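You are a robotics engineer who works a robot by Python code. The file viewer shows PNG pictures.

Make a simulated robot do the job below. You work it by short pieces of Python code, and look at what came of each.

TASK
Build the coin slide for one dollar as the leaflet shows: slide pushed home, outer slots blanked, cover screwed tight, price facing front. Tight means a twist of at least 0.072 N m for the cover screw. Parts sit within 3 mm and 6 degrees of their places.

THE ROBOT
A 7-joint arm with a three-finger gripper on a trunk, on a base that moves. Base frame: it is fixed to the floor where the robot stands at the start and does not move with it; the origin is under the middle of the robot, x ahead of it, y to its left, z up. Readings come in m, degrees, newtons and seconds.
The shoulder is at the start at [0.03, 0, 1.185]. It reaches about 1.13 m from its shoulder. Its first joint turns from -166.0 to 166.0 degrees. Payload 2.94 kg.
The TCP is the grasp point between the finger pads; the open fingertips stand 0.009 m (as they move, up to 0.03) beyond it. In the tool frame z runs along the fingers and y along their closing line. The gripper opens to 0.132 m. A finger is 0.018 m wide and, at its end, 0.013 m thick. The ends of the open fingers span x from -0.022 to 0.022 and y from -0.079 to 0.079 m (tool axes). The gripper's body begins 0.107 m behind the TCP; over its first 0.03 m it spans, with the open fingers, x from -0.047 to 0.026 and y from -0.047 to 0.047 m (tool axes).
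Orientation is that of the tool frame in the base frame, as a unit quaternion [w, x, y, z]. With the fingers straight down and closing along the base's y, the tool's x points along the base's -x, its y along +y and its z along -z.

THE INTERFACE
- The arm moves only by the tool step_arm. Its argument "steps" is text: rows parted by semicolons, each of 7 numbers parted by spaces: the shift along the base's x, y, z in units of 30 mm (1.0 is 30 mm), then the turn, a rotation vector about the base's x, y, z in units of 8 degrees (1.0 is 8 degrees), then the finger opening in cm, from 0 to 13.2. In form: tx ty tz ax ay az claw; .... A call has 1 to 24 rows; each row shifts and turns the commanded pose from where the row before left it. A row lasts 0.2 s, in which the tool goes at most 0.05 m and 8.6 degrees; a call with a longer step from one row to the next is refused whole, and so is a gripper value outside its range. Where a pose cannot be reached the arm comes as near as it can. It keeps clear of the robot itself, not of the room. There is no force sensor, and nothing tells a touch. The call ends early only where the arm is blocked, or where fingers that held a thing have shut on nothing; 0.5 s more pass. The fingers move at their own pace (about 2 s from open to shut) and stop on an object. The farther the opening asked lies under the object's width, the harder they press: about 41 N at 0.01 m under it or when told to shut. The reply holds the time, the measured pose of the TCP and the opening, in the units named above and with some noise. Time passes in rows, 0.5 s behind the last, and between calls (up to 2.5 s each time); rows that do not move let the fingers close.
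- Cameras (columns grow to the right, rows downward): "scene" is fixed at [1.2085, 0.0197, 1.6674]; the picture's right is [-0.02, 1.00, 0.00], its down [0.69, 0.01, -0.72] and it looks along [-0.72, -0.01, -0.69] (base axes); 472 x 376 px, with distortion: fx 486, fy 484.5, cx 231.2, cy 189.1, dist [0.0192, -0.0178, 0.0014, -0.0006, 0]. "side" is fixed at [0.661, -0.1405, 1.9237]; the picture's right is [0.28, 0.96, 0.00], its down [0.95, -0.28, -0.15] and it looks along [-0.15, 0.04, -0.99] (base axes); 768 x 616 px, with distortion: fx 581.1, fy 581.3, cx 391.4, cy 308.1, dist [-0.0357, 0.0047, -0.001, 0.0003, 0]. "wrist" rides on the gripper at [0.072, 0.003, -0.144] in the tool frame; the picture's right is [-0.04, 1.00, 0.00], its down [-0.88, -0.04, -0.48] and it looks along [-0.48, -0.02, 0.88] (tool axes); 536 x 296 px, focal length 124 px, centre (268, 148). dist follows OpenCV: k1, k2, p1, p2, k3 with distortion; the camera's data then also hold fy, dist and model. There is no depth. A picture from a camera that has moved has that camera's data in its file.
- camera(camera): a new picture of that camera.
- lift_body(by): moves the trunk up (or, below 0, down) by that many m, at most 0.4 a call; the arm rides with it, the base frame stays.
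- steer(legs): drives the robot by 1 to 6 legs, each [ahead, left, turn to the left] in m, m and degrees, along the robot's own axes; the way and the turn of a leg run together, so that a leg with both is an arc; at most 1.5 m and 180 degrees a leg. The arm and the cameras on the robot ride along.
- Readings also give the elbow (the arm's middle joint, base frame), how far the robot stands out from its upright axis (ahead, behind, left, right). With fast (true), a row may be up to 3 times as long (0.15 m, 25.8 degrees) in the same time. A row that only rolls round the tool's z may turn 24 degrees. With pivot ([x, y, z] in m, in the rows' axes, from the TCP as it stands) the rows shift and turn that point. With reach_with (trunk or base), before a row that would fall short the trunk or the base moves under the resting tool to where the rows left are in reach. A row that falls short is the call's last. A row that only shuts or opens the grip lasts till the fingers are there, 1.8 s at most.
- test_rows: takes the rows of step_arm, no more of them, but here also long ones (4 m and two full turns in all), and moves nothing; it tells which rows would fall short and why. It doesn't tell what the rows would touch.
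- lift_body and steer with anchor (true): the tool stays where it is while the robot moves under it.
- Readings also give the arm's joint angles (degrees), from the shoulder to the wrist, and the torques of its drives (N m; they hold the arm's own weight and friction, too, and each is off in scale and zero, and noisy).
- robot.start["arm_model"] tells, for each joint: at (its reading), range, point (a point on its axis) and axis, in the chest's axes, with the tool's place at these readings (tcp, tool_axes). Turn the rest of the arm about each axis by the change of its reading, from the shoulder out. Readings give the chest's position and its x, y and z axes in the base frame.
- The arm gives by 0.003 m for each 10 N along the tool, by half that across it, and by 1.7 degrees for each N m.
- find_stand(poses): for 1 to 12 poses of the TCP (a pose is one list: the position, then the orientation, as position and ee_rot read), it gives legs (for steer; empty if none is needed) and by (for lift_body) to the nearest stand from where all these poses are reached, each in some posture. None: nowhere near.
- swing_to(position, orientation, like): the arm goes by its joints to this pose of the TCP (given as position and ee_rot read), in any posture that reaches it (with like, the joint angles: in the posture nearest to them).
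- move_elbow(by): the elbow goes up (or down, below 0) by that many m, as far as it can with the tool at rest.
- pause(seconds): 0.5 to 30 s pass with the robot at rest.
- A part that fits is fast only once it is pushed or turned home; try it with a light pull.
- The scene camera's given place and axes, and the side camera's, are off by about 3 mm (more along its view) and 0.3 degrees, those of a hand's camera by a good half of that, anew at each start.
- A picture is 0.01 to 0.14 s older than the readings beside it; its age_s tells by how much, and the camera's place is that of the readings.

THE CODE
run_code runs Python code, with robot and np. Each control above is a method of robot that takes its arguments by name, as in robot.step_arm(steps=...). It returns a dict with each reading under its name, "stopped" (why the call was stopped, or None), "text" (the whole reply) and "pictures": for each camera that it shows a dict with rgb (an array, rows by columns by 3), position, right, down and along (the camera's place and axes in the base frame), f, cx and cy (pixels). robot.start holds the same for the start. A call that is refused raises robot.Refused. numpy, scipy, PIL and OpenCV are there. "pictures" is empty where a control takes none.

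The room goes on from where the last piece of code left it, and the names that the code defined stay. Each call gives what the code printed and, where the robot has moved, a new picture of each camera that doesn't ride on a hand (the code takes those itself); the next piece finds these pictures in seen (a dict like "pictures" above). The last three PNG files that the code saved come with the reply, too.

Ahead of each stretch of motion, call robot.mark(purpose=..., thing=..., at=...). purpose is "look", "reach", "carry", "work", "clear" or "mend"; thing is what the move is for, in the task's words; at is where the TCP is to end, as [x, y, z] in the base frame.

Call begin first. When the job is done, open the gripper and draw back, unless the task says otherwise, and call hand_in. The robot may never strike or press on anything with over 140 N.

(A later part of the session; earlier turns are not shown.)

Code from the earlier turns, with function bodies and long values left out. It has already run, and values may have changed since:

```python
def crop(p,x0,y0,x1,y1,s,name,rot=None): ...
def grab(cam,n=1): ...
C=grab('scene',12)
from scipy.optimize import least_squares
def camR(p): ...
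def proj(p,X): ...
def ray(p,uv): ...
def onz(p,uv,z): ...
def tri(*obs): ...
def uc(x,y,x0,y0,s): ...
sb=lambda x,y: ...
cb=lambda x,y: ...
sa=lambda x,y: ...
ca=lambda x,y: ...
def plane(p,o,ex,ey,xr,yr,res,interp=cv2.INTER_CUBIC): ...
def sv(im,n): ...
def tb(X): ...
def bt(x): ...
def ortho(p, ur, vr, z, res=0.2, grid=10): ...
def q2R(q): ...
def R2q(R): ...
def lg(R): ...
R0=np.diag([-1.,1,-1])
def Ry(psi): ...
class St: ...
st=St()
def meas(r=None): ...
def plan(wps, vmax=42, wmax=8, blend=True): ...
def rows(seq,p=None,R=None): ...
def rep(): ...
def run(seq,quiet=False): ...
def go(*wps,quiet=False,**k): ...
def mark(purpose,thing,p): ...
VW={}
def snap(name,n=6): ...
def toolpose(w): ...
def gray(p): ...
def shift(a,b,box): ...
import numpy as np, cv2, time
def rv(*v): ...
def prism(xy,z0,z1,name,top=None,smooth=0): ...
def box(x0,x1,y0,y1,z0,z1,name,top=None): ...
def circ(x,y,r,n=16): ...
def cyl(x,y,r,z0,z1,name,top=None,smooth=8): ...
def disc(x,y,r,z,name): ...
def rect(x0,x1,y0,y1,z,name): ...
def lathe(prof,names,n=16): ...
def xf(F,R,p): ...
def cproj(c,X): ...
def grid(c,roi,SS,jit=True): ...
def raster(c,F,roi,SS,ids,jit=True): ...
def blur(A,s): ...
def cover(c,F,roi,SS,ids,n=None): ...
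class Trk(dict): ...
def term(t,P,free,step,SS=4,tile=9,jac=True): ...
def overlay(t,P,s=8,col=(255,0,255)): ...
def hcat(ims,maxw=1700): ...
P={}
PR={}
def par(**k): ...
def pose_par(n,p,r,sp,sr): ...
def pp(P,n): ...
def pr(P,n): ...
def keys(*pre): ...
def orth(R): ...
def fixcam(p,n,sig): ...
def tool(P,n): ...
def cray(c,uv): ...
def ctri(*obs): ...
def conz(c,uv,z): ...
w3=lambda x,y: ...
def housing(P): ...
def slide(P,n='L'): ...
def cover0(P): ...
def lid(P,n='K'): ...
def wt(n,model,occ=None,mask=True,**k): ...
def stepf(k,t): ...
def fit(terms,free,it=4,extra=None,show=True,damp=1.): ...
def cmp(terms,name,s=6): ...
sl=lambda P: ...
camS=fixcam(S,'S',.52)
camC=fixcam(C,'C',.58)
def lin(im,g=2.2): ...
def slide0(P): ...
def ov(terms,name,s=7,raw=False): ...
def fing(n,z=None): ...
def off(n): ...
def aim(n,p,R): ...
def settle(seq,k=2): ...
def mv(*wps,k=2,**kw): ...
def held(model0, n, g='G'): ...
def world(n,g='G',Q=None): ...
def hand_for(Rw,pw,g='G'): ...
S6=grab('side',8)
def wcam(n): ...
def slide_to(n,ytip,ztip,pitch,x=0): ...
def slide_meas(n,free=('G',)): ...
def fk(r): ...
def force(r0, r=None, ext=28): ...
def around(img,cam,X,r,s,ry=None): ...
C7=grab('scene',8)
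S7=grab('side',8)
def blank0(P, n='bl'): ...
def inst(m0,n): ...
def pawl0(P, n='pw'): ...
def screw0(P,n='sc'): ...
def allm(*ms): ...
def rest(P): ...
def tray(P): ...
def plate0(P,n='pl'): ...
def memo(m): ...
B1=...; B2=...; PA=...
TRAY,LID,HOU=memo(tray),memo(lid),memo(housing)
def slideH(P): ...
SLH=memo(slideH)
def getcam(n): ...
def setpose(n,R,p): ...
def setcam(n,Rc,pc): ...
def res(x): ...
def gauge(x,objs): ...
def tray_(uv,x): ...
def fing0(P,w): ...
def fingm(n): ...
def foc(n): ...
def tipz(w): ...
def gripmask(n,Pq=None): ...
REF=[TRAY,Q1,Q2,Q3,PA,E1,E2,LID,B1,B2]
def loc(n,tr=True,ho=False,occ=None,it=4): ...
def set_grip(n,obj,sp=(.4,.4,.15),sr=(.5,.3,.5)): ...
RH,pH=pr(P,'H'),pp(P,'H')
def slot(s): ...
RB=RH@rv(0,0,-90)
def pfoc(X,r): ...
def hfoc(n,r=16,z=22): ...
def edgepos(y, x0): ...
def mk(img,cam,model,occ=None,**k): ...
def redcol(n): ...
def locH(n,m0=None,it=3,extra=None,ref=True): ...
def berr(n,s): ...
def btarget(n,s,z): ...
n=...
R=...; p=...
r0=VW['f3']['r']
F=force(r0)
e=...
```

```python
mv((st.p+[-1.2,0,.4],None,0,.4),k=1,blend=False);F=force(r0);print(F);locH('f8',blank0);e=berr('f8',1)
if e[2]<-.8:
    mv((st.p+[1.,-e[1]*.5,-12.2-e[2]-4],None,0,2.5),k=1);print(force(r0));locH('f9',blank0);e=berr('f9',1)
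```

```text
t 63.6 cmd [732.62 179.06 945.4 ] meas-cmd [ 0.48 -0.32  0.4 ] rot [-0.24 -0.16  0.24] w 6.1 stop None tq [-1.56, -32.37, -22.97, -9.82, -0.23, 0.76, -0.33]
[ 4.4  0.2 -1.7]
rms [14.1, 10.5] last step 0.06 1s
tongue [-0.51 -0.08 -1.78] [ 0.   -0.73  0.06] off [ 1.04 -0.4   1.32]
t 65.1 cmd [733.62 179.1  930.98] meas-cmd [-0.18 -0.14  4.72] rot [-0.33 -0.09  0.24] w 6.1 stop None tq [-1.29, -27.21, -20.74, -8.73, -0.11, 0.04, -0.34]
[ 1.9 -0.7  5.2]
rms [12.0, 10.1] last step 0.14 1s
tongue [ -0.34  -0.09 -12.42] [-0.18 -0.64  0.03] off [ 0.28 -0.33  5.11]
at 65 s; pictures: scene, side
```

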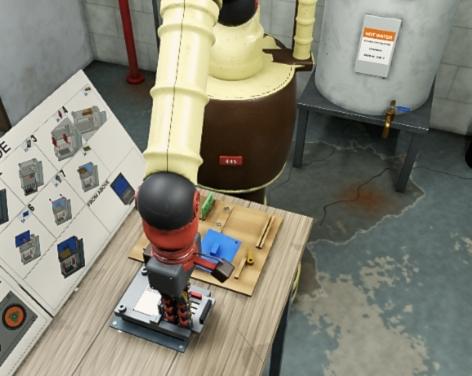

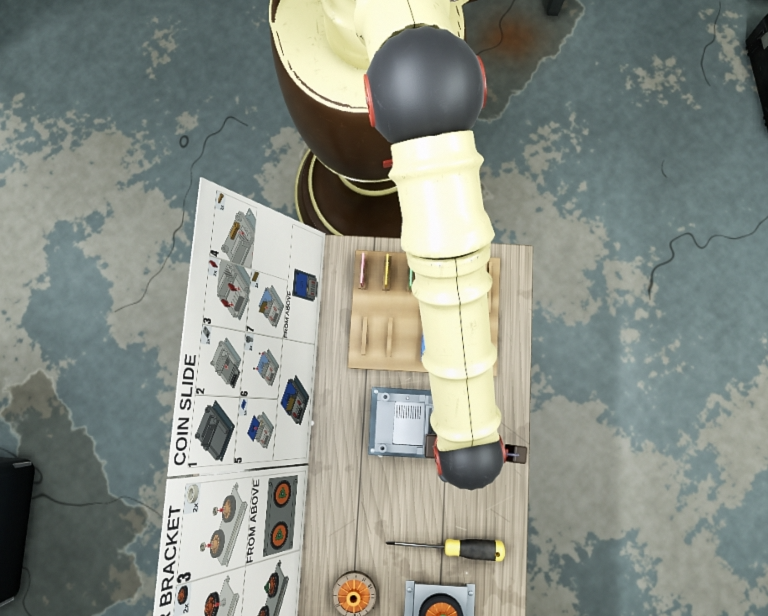

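```python
p0=st.p+[.4,0,2.8]
mark('clear','blank',p0+[0,0,40])
run([(p0,st.R,0),(p0,st.R,18)],quiet=True)
go((p0+[0,0,22],None,18,11),(p0+[-8,3,45],Ry(-86),18,24),quiet=True)
psi=3;Rh=rv(0,0,psi);gA=pp(P,'A')+Rh@[-14.3,2.2,0];gA[2]=P['Y_z']+1.5+26.3
mark('reach','pawl',gA)
p,R=aim('d3',gA,Ry(psi))
mv((p+[25,-8,62],Ry(-5),36),(p+[0,0,20],R,36,20),k=3);loc('g1')
Cx=grab('scene',8);Sx=grab('side',8)
setpose('B2',RB,slot(1)+[0,0,12])
for a in('x','y','z','rz'):PR['B2_'+a]=(P['B2_'+a],1)
PR['B2_rx']=(0,.3);PR['B2_ry']=(0,2)
HS=allm(HOU,SLH,B1,B2);tt=[mk(Sx,camS,HS,wt=.5),mk(Cx,camC,HS)];fit(tt,keys('B1','B2','D'),3);ov(tt,'a.png',7);print(RH.T@(pp(P,'B1')-slot(-1)),RH.T@(pp(P,'B2')-slot(1)))
mA=allm(TRAY,PA);fo=[(498,220,871),(560,255,871),(498,255,882),(560,220,882)]
tt=[mk(S6,camS,mA,focus=fo,wt=.5),mk(C,camC,mA,focus=fo)]+[wt(n,mA,focus=fo,dil=3) for n in('b1','c1','d1','c9','g1')]
fit(tt,keys('w','A')+['y_c0','y_cv','y_r1','y_rh','y_bh'],4,extra=rest);ov(tt,'b.png',8)
```

```text
t 70.7 cmd [532.52 241.38 917.93] meas-cmd [-0.93  0.6   0.47] rot [-0.45 -0.06  0.05] w 36.0 stop None tq [-1.21, -23.54, -21.02, -8.94, -0.15, -0.39, -0.31]
rms [7.0] last step 0.03 2s
g1 tcp [531.17 241.39 918.88] off [-1.35  0.    0.95] [-0.4   0.04  0.06] vs reading [ 0.4  -0.1  -0.15]
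rms [16.2, 15.3] last step 0.69 3s
B1_x=681.88(0.17) B1_rx=0.01(0.29) B1_y=180.20(0.20) B1_ry=0.68(0.65) B1_z=921.77(0.33) B1_rz=-90.14(0.59) B2_x=733.98(0.15) B2_rx=-0.08(0.29) B2_y=179.40(0.21) B2_ry=1.22(0.79) B2_z=921.66(0.31) B2_rz=-90.98(0.53) D_x=-0.40(0.05) D_rx=0.01(0.02) D_y=146.77(0.05) D_ry=-0.00(0.02) D_z=0.25(0.07) D_rz=-0.02(0.05)
[ 0.4961 -0.1488 12.4729] [ 0.1214 -0.7244 12.309 ]
rms [14.3, 12.5, 8.7, 9.3, 8.7, 5.7, 10.8] last step 0.11 2s
w_r=7.24(0.05) w_hr=3.12(0.06) w_t=10.81(0.16) w_hw=4.65(0.04) w_l1=33.45(0.21) w_l2=25.68(0.26) A_x=545.01(0.04) A_rx=0.11(0.24) A_y=241.19(0.04) A_ry=-0.10(0.24) A_z=882.15(0.13) A_rz=-159.20(0.15) y_c0=35.02(0.20) y_cv=94.44(0.05) y_r1=-4.27(0.12) y_rh=8.26(0.26) y_bh=7.85(0.28)
at 71 s; pictures: scene, side, a.png, b.png
```

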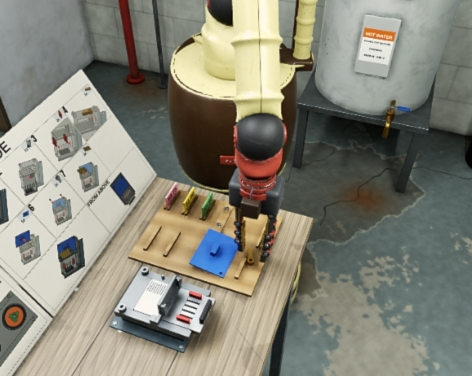

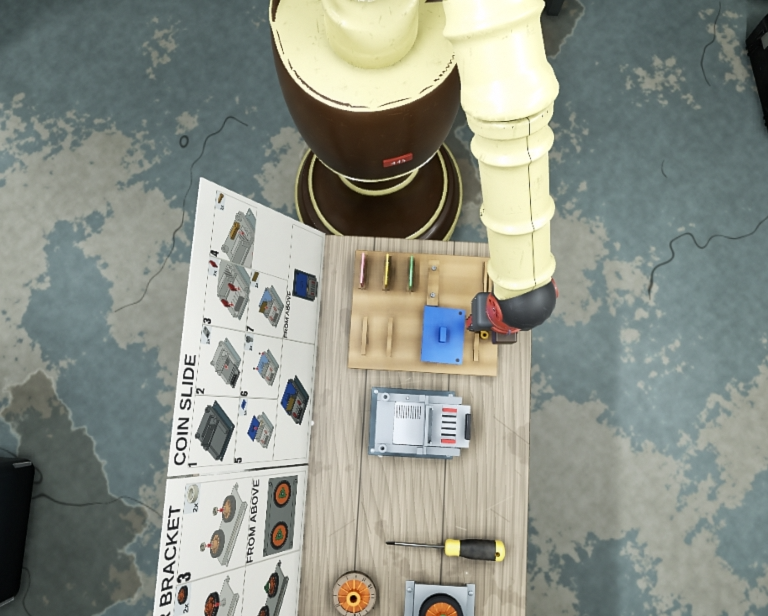

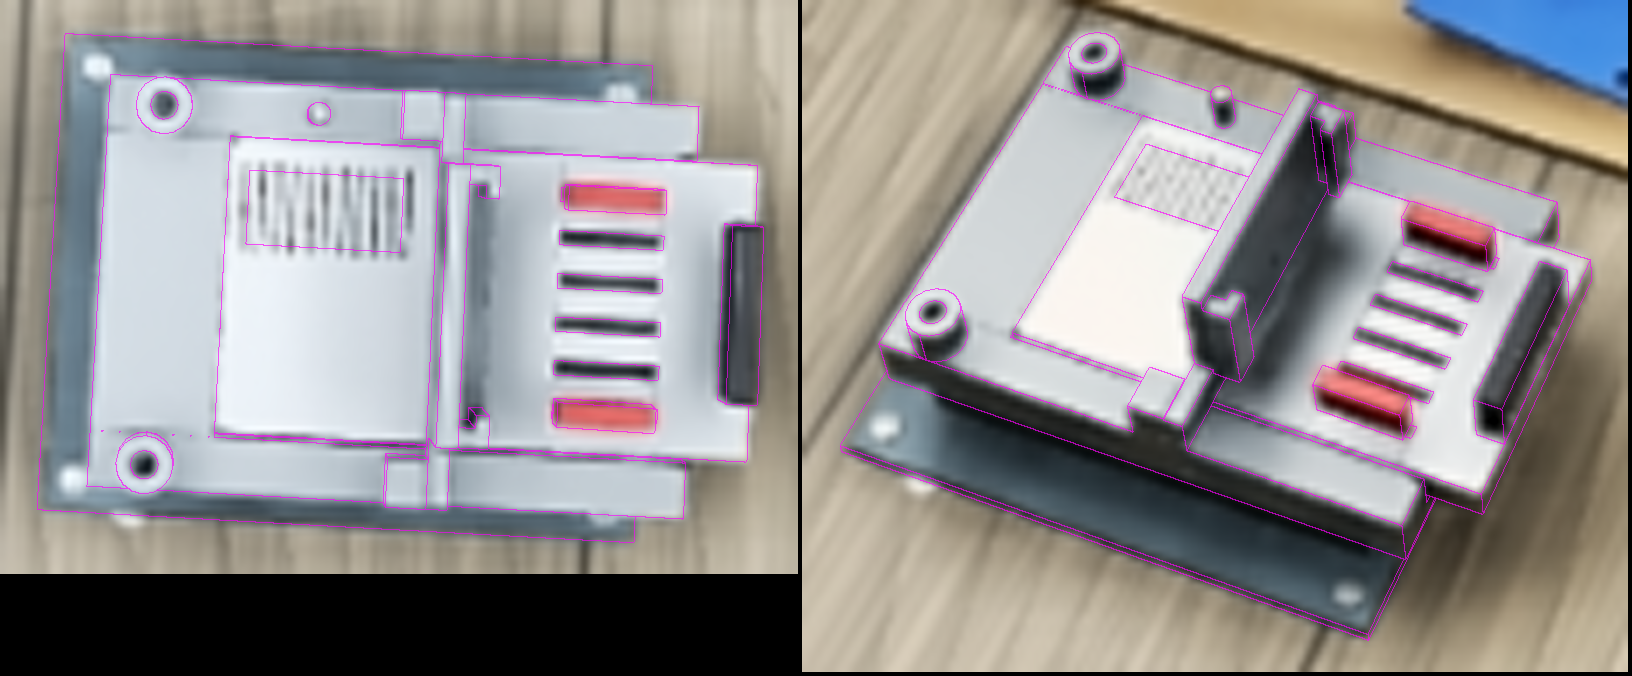

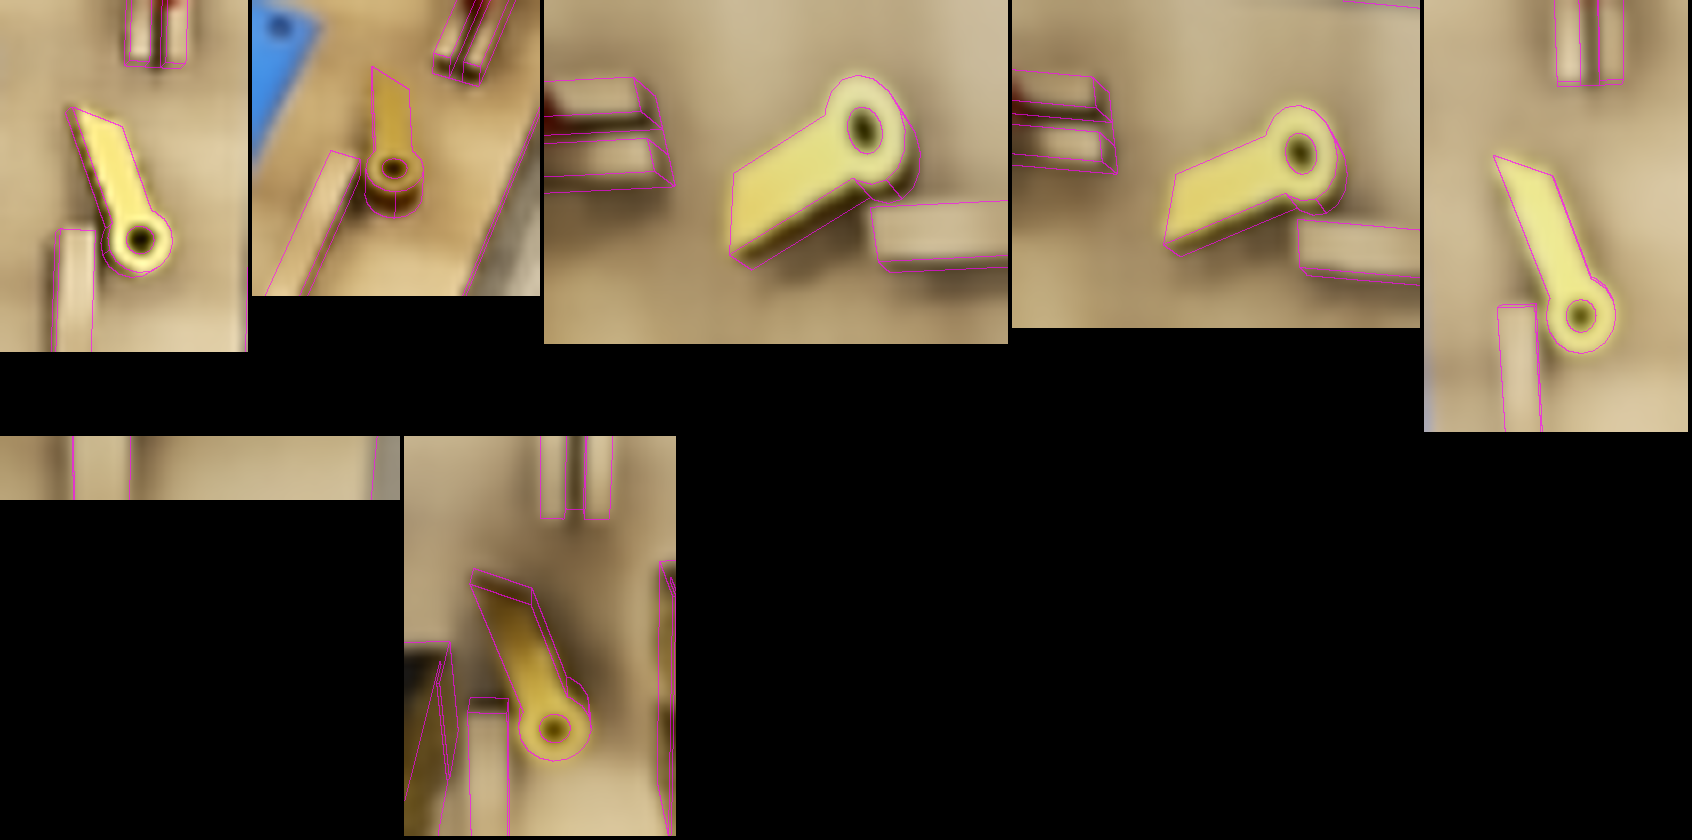

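```python
gA=pp(P,'A')+Rh@[-14.5,2.2,0];gA[2]=P['Y_z']+1.8+26.3
p,R=aim('g1',gA,Ry(psi))
mv((p,R,36,7),k=1);loc('g2');F=force(VW['g1']['r']);print(F,gA)
if F[2]<3 and np.abs(tool(P,'g2')[1]-gA).max()<1.5:
    mv((None,None,0),k=1);REF.remove(PA);loc('g3',occ=box(505,560,225,260,871,883,'!p'));Cx=grab('scene',8)
    set_grip('g3','A',sp=(3,2,.4),sr=(.3,.5,4));par(G_x=(17.5,3),G_y=(-1.5,2),G_rz=(174.5,4),G_rx=(0,.3),G_ry=(0,.5),G_z=(P['G_z']+.3,.3))
    tt=[wt('g3',held(pawl0,'g3'),dil=1,pad=8),mk(Cx,camC,held(pawl0,'g3'),gripmask('g3'),dil=1,pad=8)];ov(tt,'a.png',14,raw=True)
```

```text
t 71.7 cmd [531.77 242.62 898.49] meas-cmd [-0.2   0.31  0.31] rot [-0.18  0.08  0.28] w 36.0 stop None tq [-0.36, -25.0, -21.34, -8.01, -0.23, -0.56, -0.4]
rms [7.7] last step 0.04 2s
g2 tcp [531.24 243.09 898.73] off [-0.53  0.47  0.24] [-0.44  0.06  0.38] vs reading [-0.36 -0.01 -0.28]
[-0.7  0.5 -0.2] [530.4188 242.6277 899.437 ]
t 73.3 cmd [531.77 242.62 898.49] meas-cmd [-0.23  0.09  0.61] rot [-0.09 -0.37  0.39] w 10.8 stop None tq [-0.96, -24.69, -20.77, -9.12, -0.19, -0.58, -0.24]
rms [7.3] last step 0.02 2s
g3 tcp [531.4  242.67 898.63] off [-0.38  0.05  0.14] [-0.2  -0.32  0.39] vs reading [-0.18  0.22 -0.87]
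grip [ 13.4021  -2.3242 -16.5582] [  -0.3812   -0.0604 -162.5343]
at 73 s; pictures: scene, side, a.png
```

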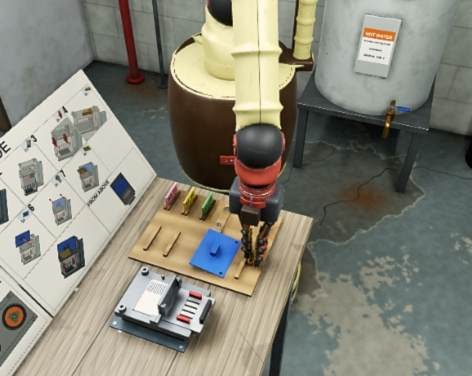

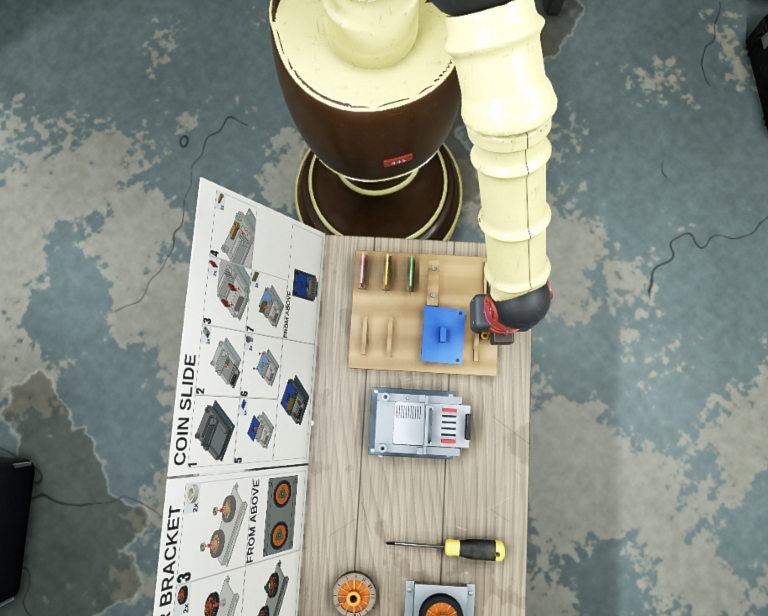

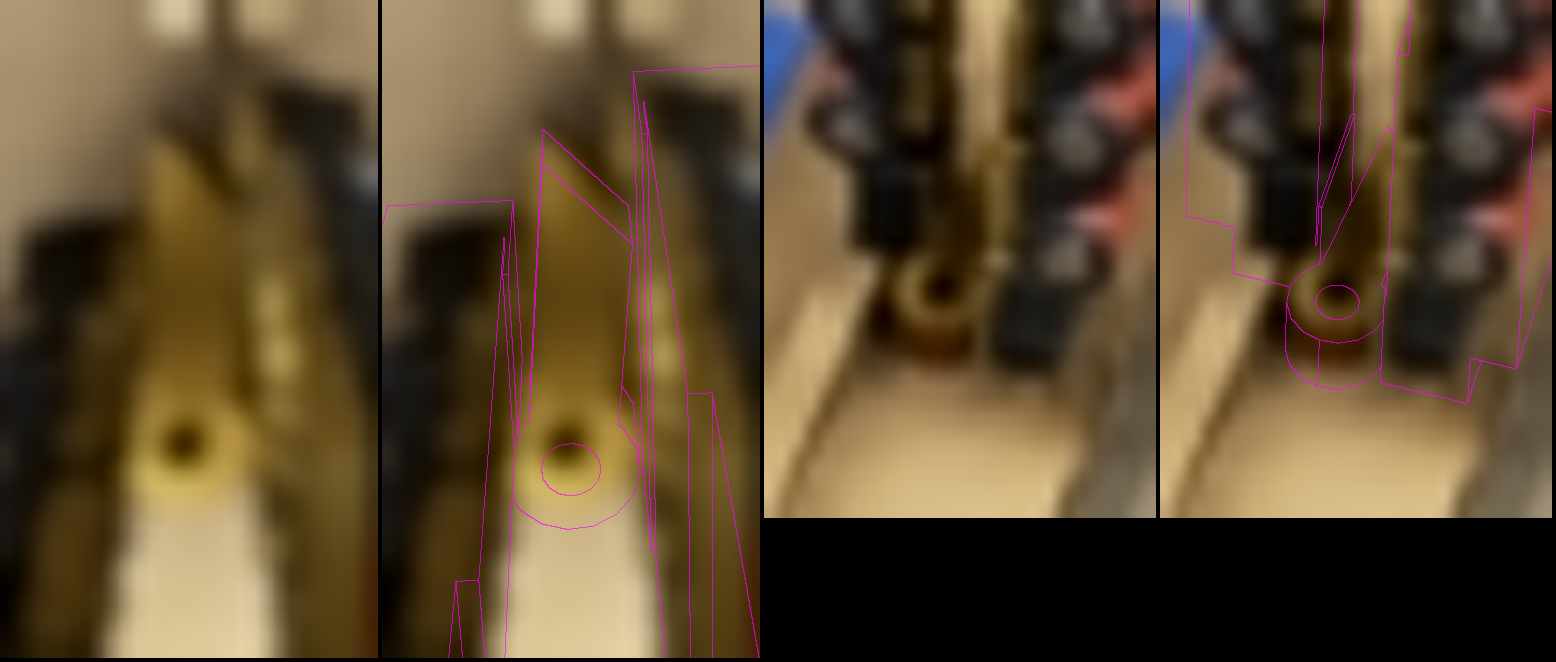

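```python
P['G_x']=14.6;Sx=grab('side',8)
def fmask(n,sh=0):
    R,p=tool(P,n);h=VW[n]['w']/2+.3
    return gripmask(n)+xf(box(-9,9,-h-13,-h,0,24,'!f1')+box(-22,22,h,h+13,0,24,'!f2'),R,p)
tt=[wt('g3',held(pawl0,'g3'),fmask('g3'),dil=3,pad=8),mk(Cx,camC,held(pawl0,'g3'),fmask('g3'),dil=1,pad=8,wt=.5)]
fit(tt,keys('G'),5);ov(tt+[mk(Sx,camS,held(pawl0,'g3'))],'a.png',14,raw=True)
def pin(): return pH+RH@[-P['h_bs'],P['h_pv'],0]
for yaw in(0,-3,-5,-7):
    p,R=aim('g3',*hand_for(RH@rv(0,0,yaw),pin()+[0,0,P['w_t']+16]))
    s=plan([(st.p+[0,0,20],None,0),(st.p+[60,-50,80],Ry(90),0),(p+[0,0,30],R,0),(p,R,0)],wmax=9.5)
    print(yaw,len(s),p,lg(R@R0),robot.test_rows(steps=rows(s))['text'])
```

```text
rms [10.9, 14.0] last step 0.23 0s
G_x=13.68(0.47) G_rx=0.21(0.28) G_y=-2.33(0.35) G_ry=-0.16(0.49) G_z=-16.33(0.28) G_rz=173.84(0.92)
0 21 [678.8463 105.8178 952.0872] [  -0.1642    0.6381 -174.4781] would fall short: row 20, 21 (row 20: joint 7 at its end (1 is at the shoulder); short by 0.003 m and 2.0 degrees; no clear posture reaches the last pose from here; it does with the base -0.071 m ahead and -0.071 to the left; it does with the tool turned by [15.0, -4.0, 0.0] degrees about the base axes; with reach_with the robot looks for a place from which the rows are in reach)
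-3 21 [678.7766 105.0966 952.0873] [  -0.1659    0.6319 -177.4781] every row is in reach
-5 20 [678.7093 104.6182 952.0873] [  -0.167     0.6275 -179.4781] every row is in reach
-7 20 [678.6252 104.1424 952.0873] [  0.1653  -0.6127 178.5196] every row is in reach
at 73 s; pictures: scene, side, a.png
```

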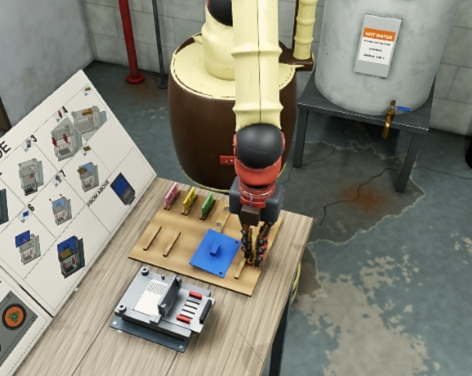

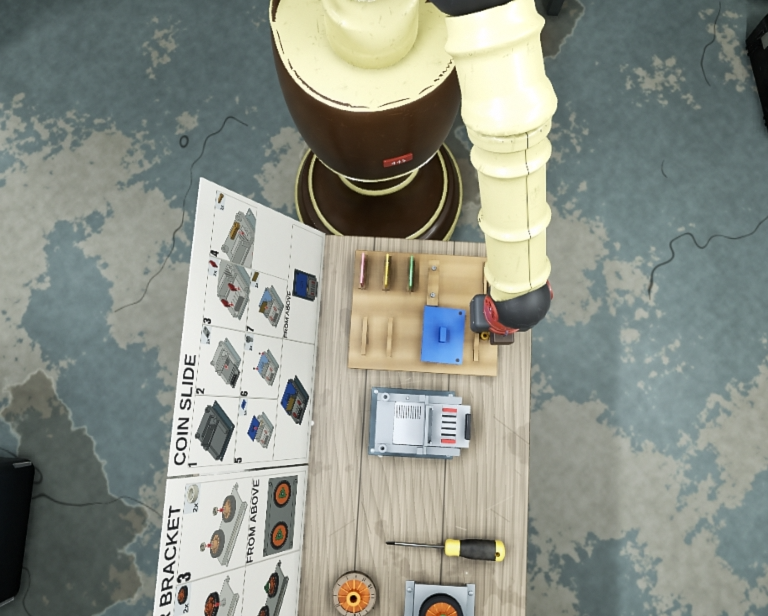

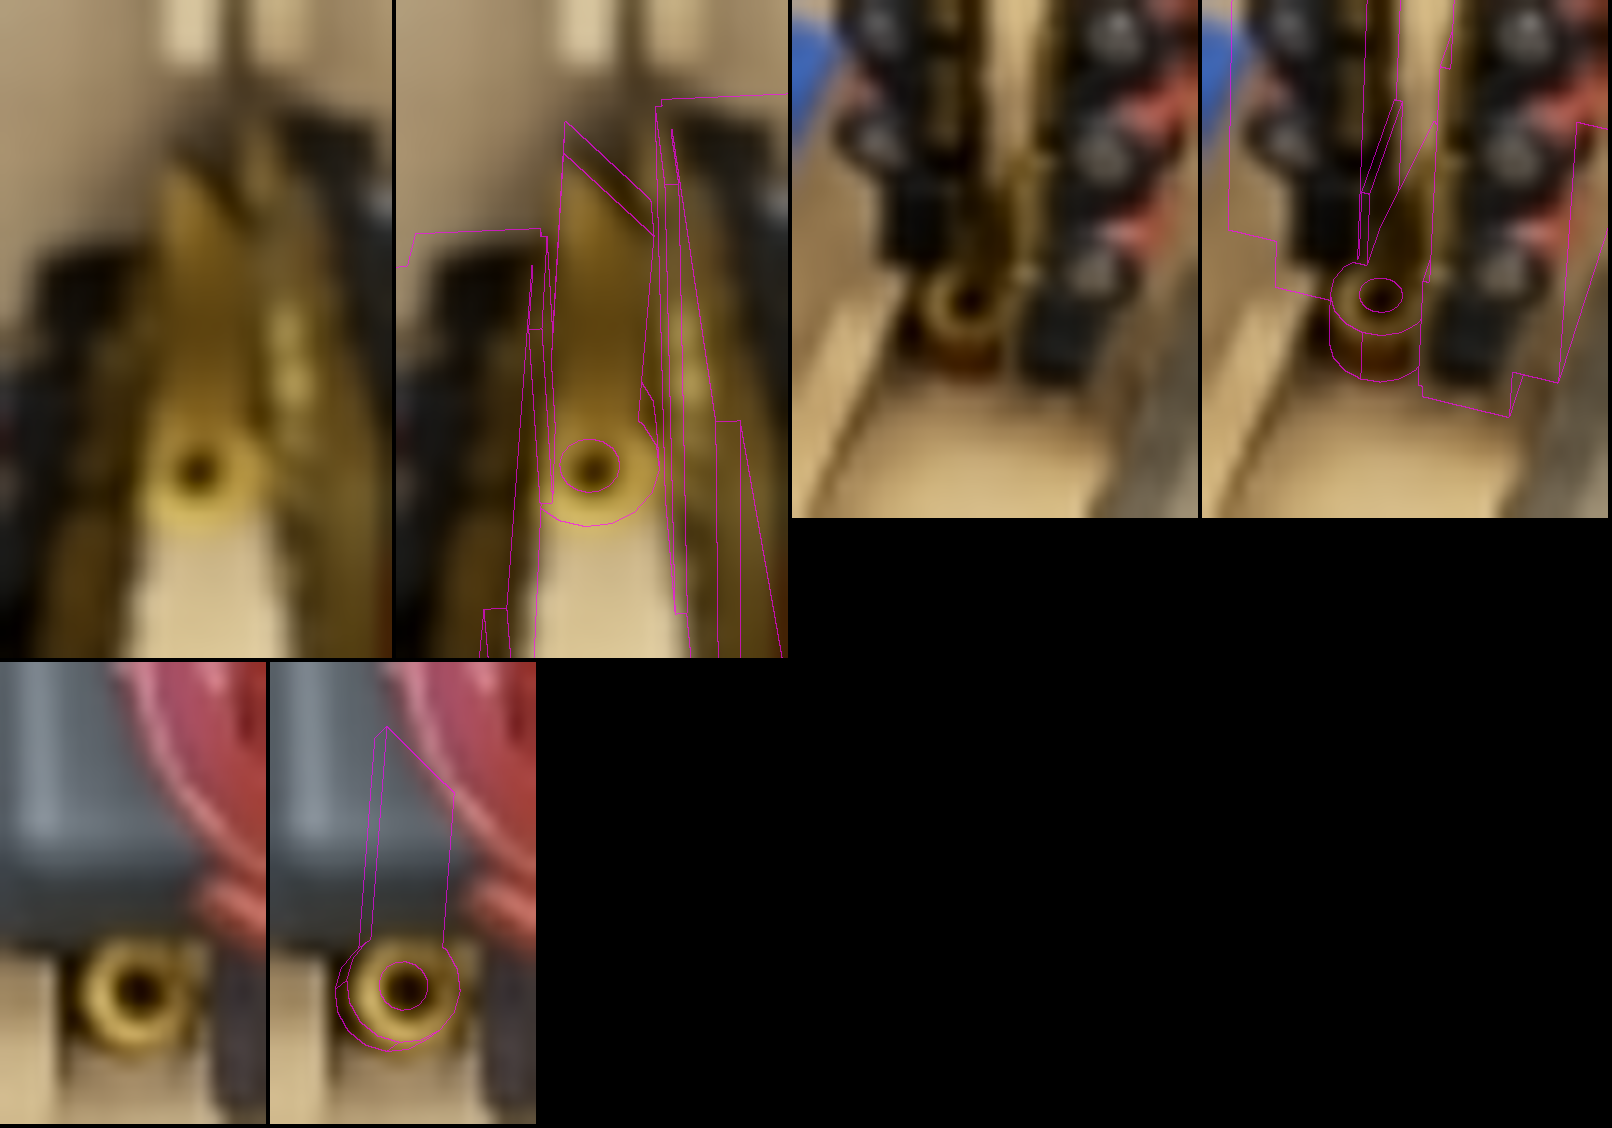

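```python
def blob(img,uv,r=3.2,sign=-1,ch=(0,1)):
    I=lin(img['rgb'],2.25)[...,list(ch)].mean(2);uv=np.array(uv,float)
    for _ in range(2):
        Y,X=np.mgrid[int(uv[1])-6:int(uv[1])+8,int(uv[0])-6:int(uv[0])+8];w=np.clip(r+.5-np.hypot(X-uv[0],Y-uv[1]),0,1);m=w>0;x,y,v,w=X[m],Y[m],I[Y[m],X[m]],w[m]
        def f(a):
            g=np.exp(-((x-a[0])**2+(y-a[1])**2)/2/a[2]**2);return w*((a[3]+a[4]*(x-uv[0])+a[5]*(y-uv[1]))*(1+a[6]*g)-v)
        a=least_squares(f,[uv[0],uv[1],1.4,v.mean(),0,0,sign*.7]).x;uv=a[:2]
    return uv
for n in('d1','g1','g2'):
    c=wcam(n)(P);print(n,conz(c,blob(VW[n],cproj(c,pp(P,'A'))[0]),P['A_z'])-pp(P,'A'))
X=world('g3')[1];hs=[conz(c,blob(im,cproj(c,X)[0],r),X[2]) for c,im,r in((wcam('g3')(P),VW['g3'],3.2),(camC(P),Cx,2.5),(camS(P),Sx,2.7))]
R,p=tool(P,'g3');print([(R@R0).T@(h-p) for h in hs],blob(VW['g3'],cproj(wcam('g3')(P),X)[0]))
mark('carry','pawl',(679,106,936))
go((st.p+[0,0,18],None,0,9),((590,225,995),Ry(95),0))
r=robot.steer(legs=[[-0.026,-0.076,0]]);print(r['text']);st.r=r
print(meas()[0],lg(meas()[1]@R0))
```

```text
d1 [0.0958 0.0258 0.    ]
g1 [ 0.4736 -0.0797  0.    ]
g2 [ 0.3799 -0.2194  0.    ]
[array([ 14.5434,  -1.8067, -16.3346]), array([ 12.9876,  -1.7731, -16.3249]), array([ 14.3763,  -1.6414, -16.3341])] [267.6869 146.2449]
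t 76.7 cmd [590. 225. 995.] meas-cmd [-1.48  0.06  1.  ] rot [ 0.1  -0.06  0.07] w 10.8 stop None tq [-0.74, -25.15, -22.1, -10.43, -0.29, -0.52, -0.38]
t: 78.1
position: [0.6006, -0.0613, 1.0007]
ee_rot: [0.003, -0.614, 0.789, 0.001]
gripper_width: 0.0108
joint angles: [-3.7, 22.5, 23.9, 87.1, -1.1, 46.7, -71.4]
joint torques: [-2.27, -24.89, -21.69, -11.86, -0.19, -0.46, -0.34]
elbow: [0.2794, -0.0572, 1.5147]
trunk travel left (down, up): [-0.249, 0.291]
robot x, y, heading: [-0.022, -0.0787, -0.3]
stands out: [0.68, 0.293, 0.269, 0.274]
chest position: [-0.0325, -0.1004, 1.1855]
chest axes: [[1.0, 0.0004, 0.0061], [-0.0005, 0.9998, 0.0186], [-0.0061, -0.0186, 0.9998]]
[ 587.352  139.627 1000.7  ] [ 0.1915 -0.3597 94.9798]
at 78 s; pictures: scene, side
```

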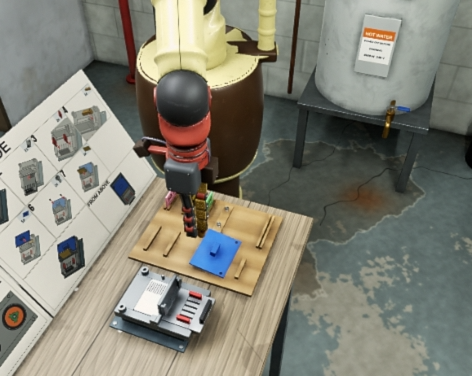

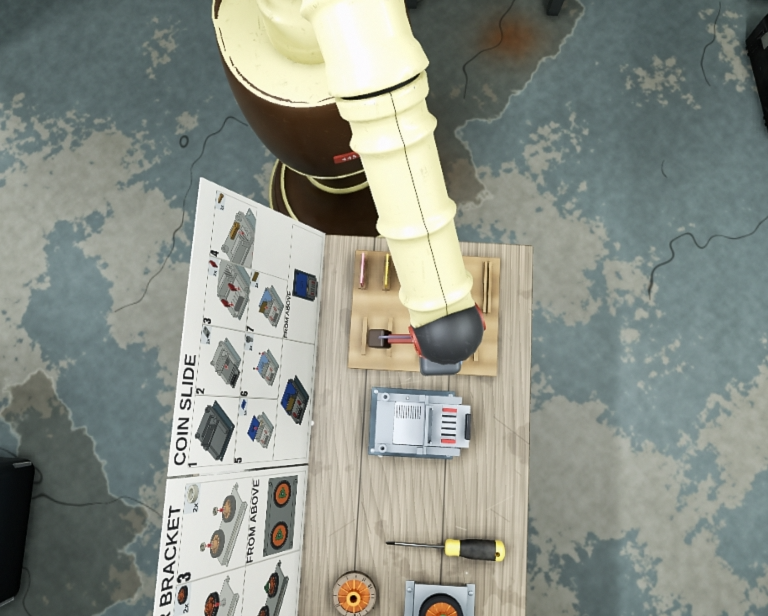

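```python
st.r=robot.pause(seconds=2.0);print(st.r['chest axes'],st.r['chest position'])
p,R=meas();st.p=p-[-1,.5,1];st.R=R;print(p,lg(R@R0))
par(G_x=(14.3,.3),G_y=(-1.7,.3),G_rz=(174.5,1),G_rx=(0,.3))
p,R=hand_for(RH,pin()+[0,0,P['w_t']+P['h_ph']+12]);p=p-[-1,.5,1]
mv((p+[-12,2,28],Ry(176),0),(p,R,0,14),k=3);t=locH('h1',pawl0,it=6);print(pp(P,'h1'),lg(pr(P,'h1')),st.r['joint angles'])
def perr(n):
    Rw,pw=world(n);e=RH.T@(pw+Rw@[0,0,-P['w_t']]-pin());print('pawl bottom',e.round(2),lg(Rw@RH.T).round(2),'off',off(n)[0].round(2));return e
perr('h1');uv=cproj(wcam('h1')(P),world('h1')[1])[0];print(uv,blob(VW['h1'],uv))
Cx=grab('scene',8);m=allm(HS,held(pawl0,'h1'));ov([wt('h1',m),mk(Cx,camC,m)],'a.png',8)
```

```text
[[1.0, 0.0005, 0.0059], [-0.0006, 0.9998, 0.0182], [-0.0058, -0.0182, 0.9998]] [-0.031, -0.0981, 1.1855]
[587.2693 141.0807 999.5   ] [ 0.0645 -0.3814 95.1407]
t 84.4 cmd [680.02 105.95 958.81] meas-cmd [ 1.19  1.35 -3.21] rot [ 0.07 -0.12 -0.19] w 10.8 stop None tq [-1.11, -31.16, -23.6, -11.76, -0.18, -0.51, -0.44]
rms [12.6, 9.8] last step 0.01 2s
[-1.2966 -0.121  -0.0265] [-0.0167  0.0048 -0.0054] [1.8, 34.9, 21.5, 74.1, -1.4, 49.4, -166.8]
pawl bottom [ 1.22  0.88 20.25] [ 0.04 -0.17 -0.15] off [ 0.11  1.32 -2.28]
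[267.7525 146.0979] [267.8042 146.7018]
at 84 s; pictures: scene, side, a.png
```

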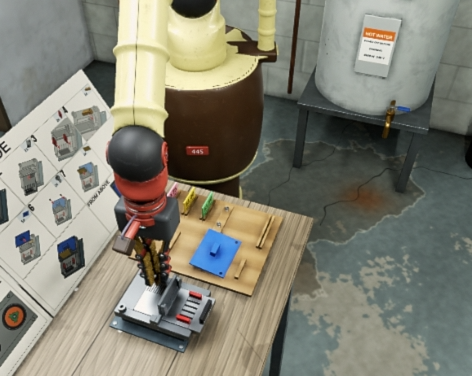

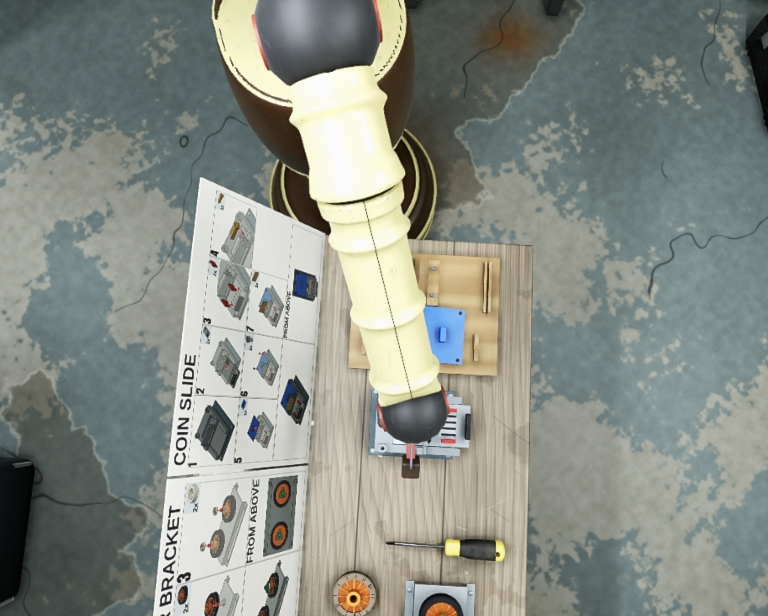

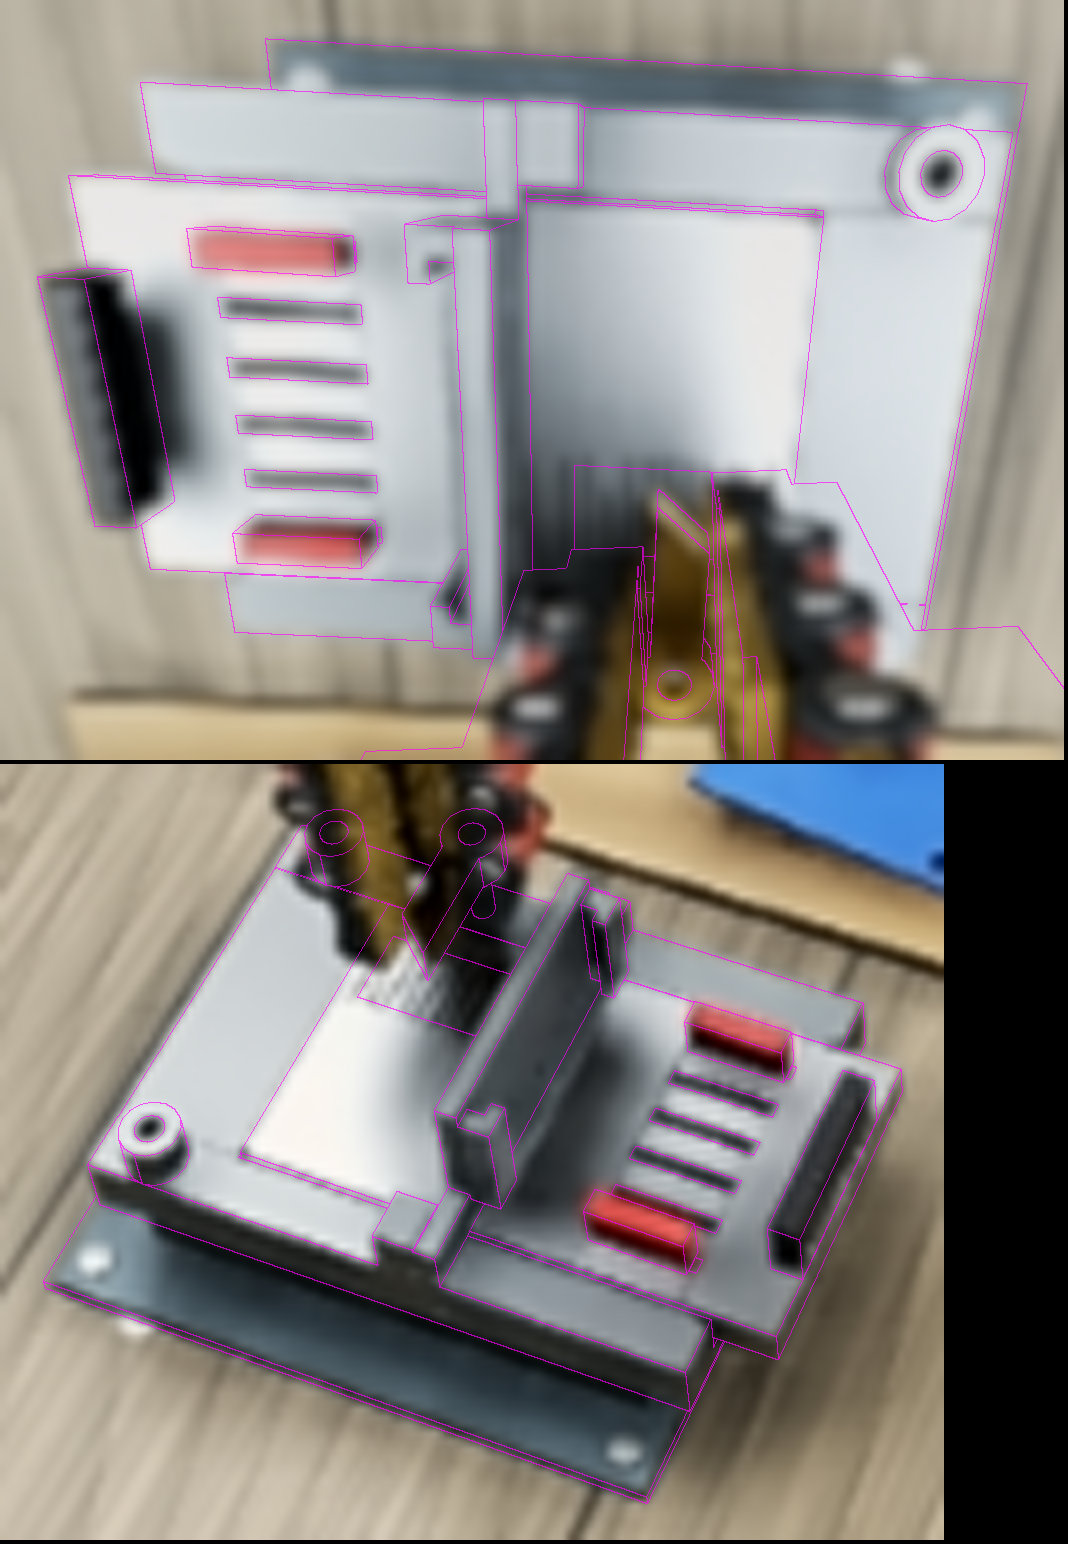

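```python
par(h_pu=(43.05,.5),h_pc=(.6,.5),h_pv=(37.95,1),h_ph=(11.6,1),h_pr=(2.6,.4))
_h0=housing
def housing2(P):
    F=[f for f in _h0(P) if not f[0].startswith('pin')];g=lambda k:P['h_'+k]
    pn=lathe([(0,g('pr')),(g('ph')-g('pc'),g('pr')),(g('ph'),g('pr')-g('pc')),(g('ph'),0)],['pin.s','pin.c','pin.t'])
    return F+xf(xf(pn,np.eye(3),np.array([-g('pu'),g('pv'),0])),pr(P,'H'),pp(P,'H'))
HOU=memo(housing2);HS=allm(HOU,SLH,B1,B2)
fo=pfoc(pin()+[0,0,6],6)
tt=[mk(S7,camS,allm(HOU,SLH),focus=fo,pad=2),mk(C7,camC,allm(HOU,SLH),focus=fo,pad=2)]+[wt(n,HOU,focus=fo,pad=2,dil=3) for n in('b1','b2','b4','c2','c7')]+[wt(n,allm(HOU,SLH),focus=fo,pad=2,dil=3) for n in('c9','d1')]
fit(tt,['h_pu','h_pv','h_ph','h_pr'],4);ov(tt,'a.png',14,raw=True)
tt=[wt(n,held(pawl0,n),mask=False,pad=6) for n in('g3','h1')]
for t in tt:t['raw']=lin(t['raw'],.7)
ov(tt,'b.png',16,raw=True)
```

```text
rms [20.5, 16.9, 6.7, 6.9, 6.8, 8.1, 9.1, 12.1, 7.6] last step 0.05 1s
h_pu=42.86(0.05) h_pv=37.81(0.06) h_ph=11.26(0.13) h_pr=2.87(0.04)
at 84 s; pictures: a.png, b.png
```

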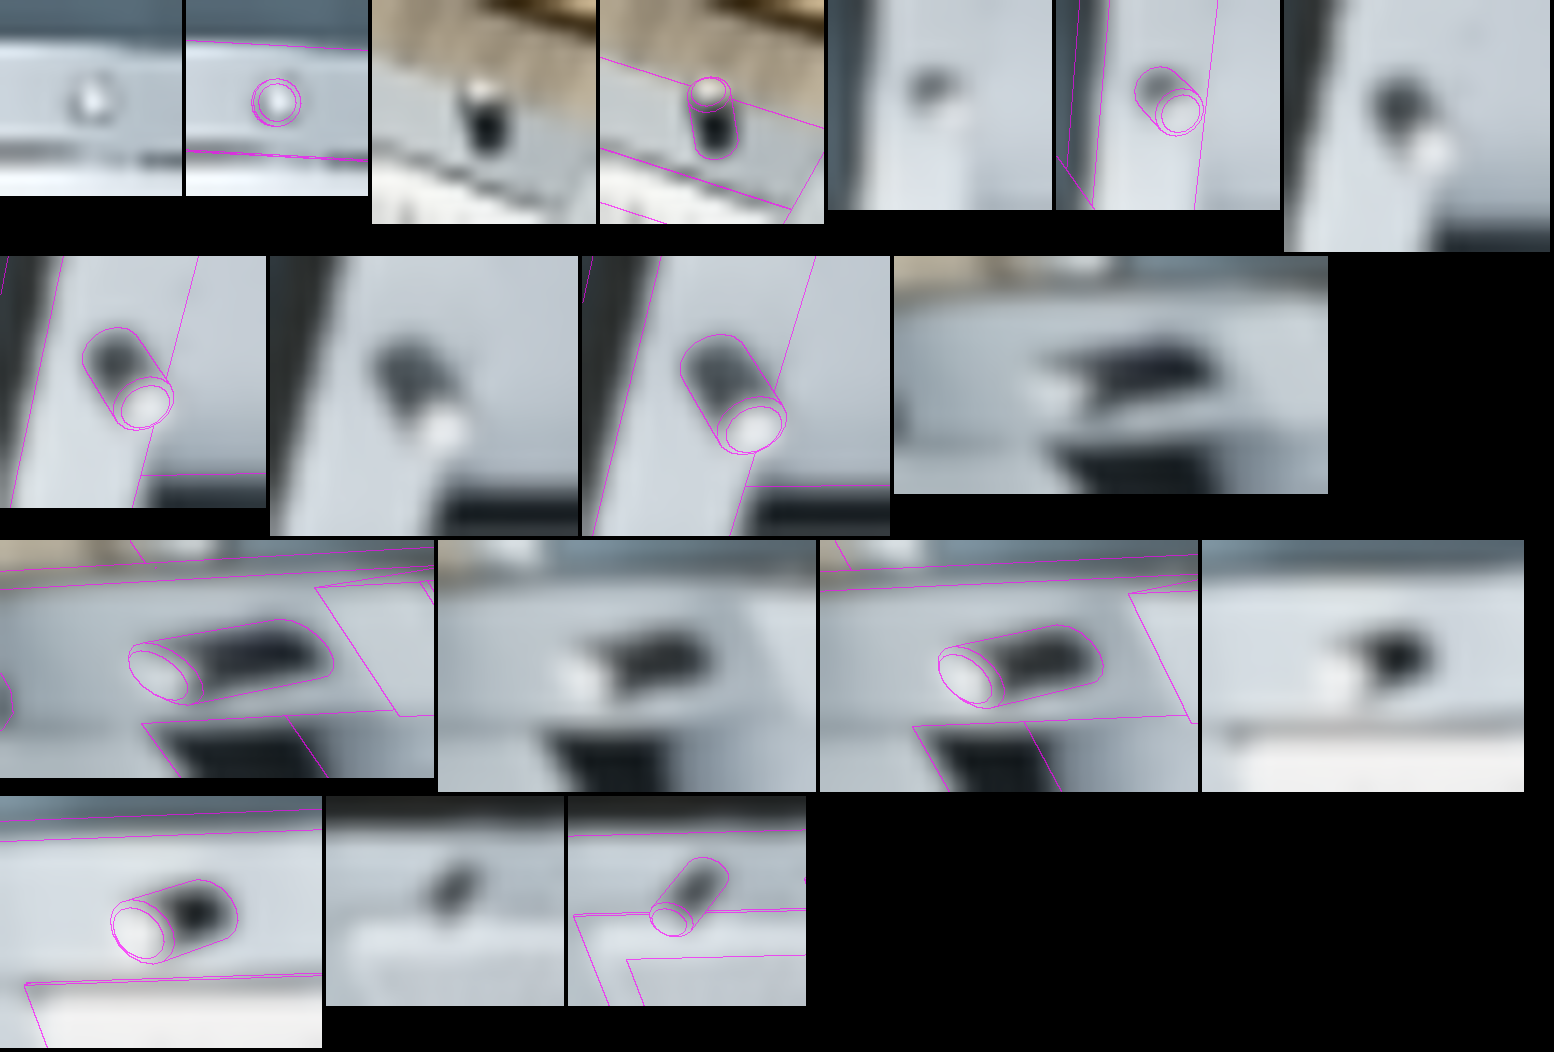

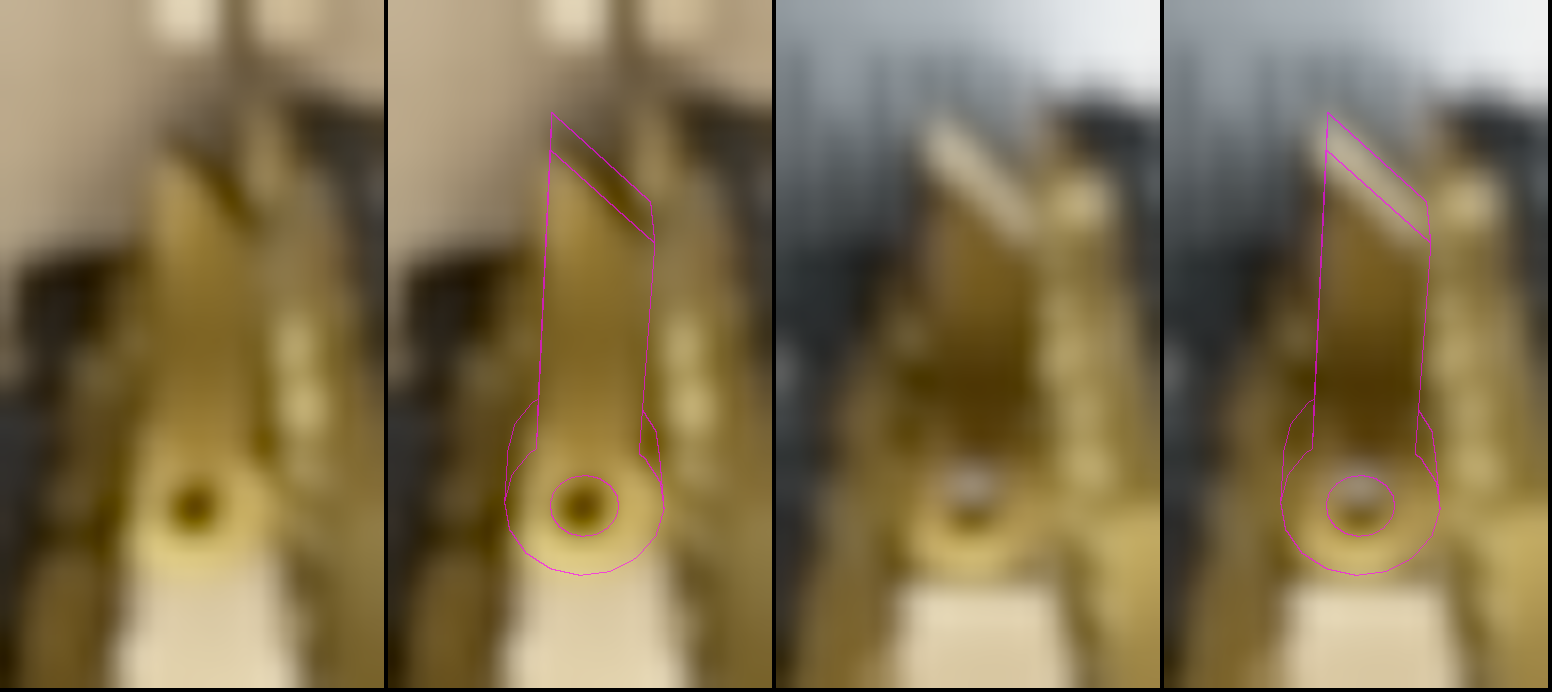

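```python
def pin(): return pH+RH@[-P['h_pu'],P['h_pv'],0]
def servo(pre,m0,err,z,n0,tol=(.3,.3),tries=3,v=3):
    n=n0;e=err(n)
    for i in range(tries):
        mv((st.p-RH@[e[0],e[1],e[2]-z+.25*i],None,None,v),k=2,quiet=True);n='%s%d'%(pre,i);locH(n,m0);e=err(n)
        if abs(e[0])<tol[0] and abs(e[1])<tol[1]: return n,e,True
    return n,e,False
n,e,ok=servo('hA',pawl0,perr,P['h_ph']+1.5,'h1',tries=2,tol=(.4,.4));r0=VW[n]['r']
if ok:
    mv((st.p-[e[0]*.5,e[1]*.5,e[2]-P['h_ph']+3],None,0,1.4),k=1);print(force(r0));locH('h2',pawl0);e=perr('h2')
```

```text
pawl bottom [ 1.04  1.02 20.25] [ 0.04 -0.17 -0.15] off [ 0.11  1.32 -2.28]
Traceback (most recent call last):
  File "code59", line 8, in <module>
    n,e,ok=servo('hA',pawl0,perr,P['h_ph']+1.5,'h1',tries=2,tol=(.4,.4));r0=VW[n]['r']
           ~~~~~^^^^^^^^^^^^^^^^^^^^^^^^^^^^^^^^^^^^^^^^^^^^^^^^^^^^^^^^
  File "code59", line 5, in servo
    mv((st.p-RH@[e[0],e[1],e[2]-z+.25*i],None,None,v),k=2,quiet=True);n='%s%d'%(pre,i);locH(n,m0);e=err(n)
    ~~^^^^^^^^^^^^^^^^^^^^^^^^^^^^^^^^^^^^^^^^^^^^^^^^^^^^^^^^^^^^^^^
  File "code16", line 6, in mv
    def mv(*wps,k=2,**kw): return run(settle(plan(wps,**kw),k))
                                             ~~~~^^^^^^^^^^
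TypeError: plan() got an unexpected keyword argument 'quiet'
at 84 s; pictures: none, as the robot has not moved
```

```python
def mv(*wps,k=2,quiet=False,**kw): return run(settle(plan(wps,**kw),k),quiet)
n,e,ok=servo('hA',pawl0,perr,P['h_ph']+1.5,'h1',tries=2,tol=(.4,.4));r0=VW[n]['r']
if ok:
    mv((st.p-[e[0]*.5,e[1]*.5,e[2]-P['h_ph']+3],None,0,1.4),k=1);print(force(r0));locH('h2',pawl0);e=perr('h2')
```

```text
pawl bottom [ 1.04  1.02 20.25] [ 0.04 -0.17 -0.15] off [ 0.11  1.32 -2.28]
rms [12.3, 10.8] last step 0.11 1s
pawl bottom [ 1.19  0.8  13.44] [ 0.2  -0.13 -0.17] off [ 1.32  2.04 -1.61]
rms [12.0, 10.0] last step 0.05 1s
pawl bottom [-0.05  0.18 12.04] [ 0.11 -0.06 -0.19] off [ 1.3   2.26 -2.09]
t 87.3 cmd [677.81 104.04 946.61] meas-cmd [ 1.34  2.75 -2.61] rot [ 0.21 -0.21 -0.07] w 10.8 stop None tq [-1.46, -29.8, -21.84, -9.67, -0.48, 0.14, -0.34]
[2.  1.  1.7]
rms [12.0, 10.2] last step 0.03 1s
pawl bottom [0.64 0.   8.15] [ 0.26 -0.22 -0.22] off [ 1.9   2.09 -2.16]
at 87 s; pictures: scene, side
```

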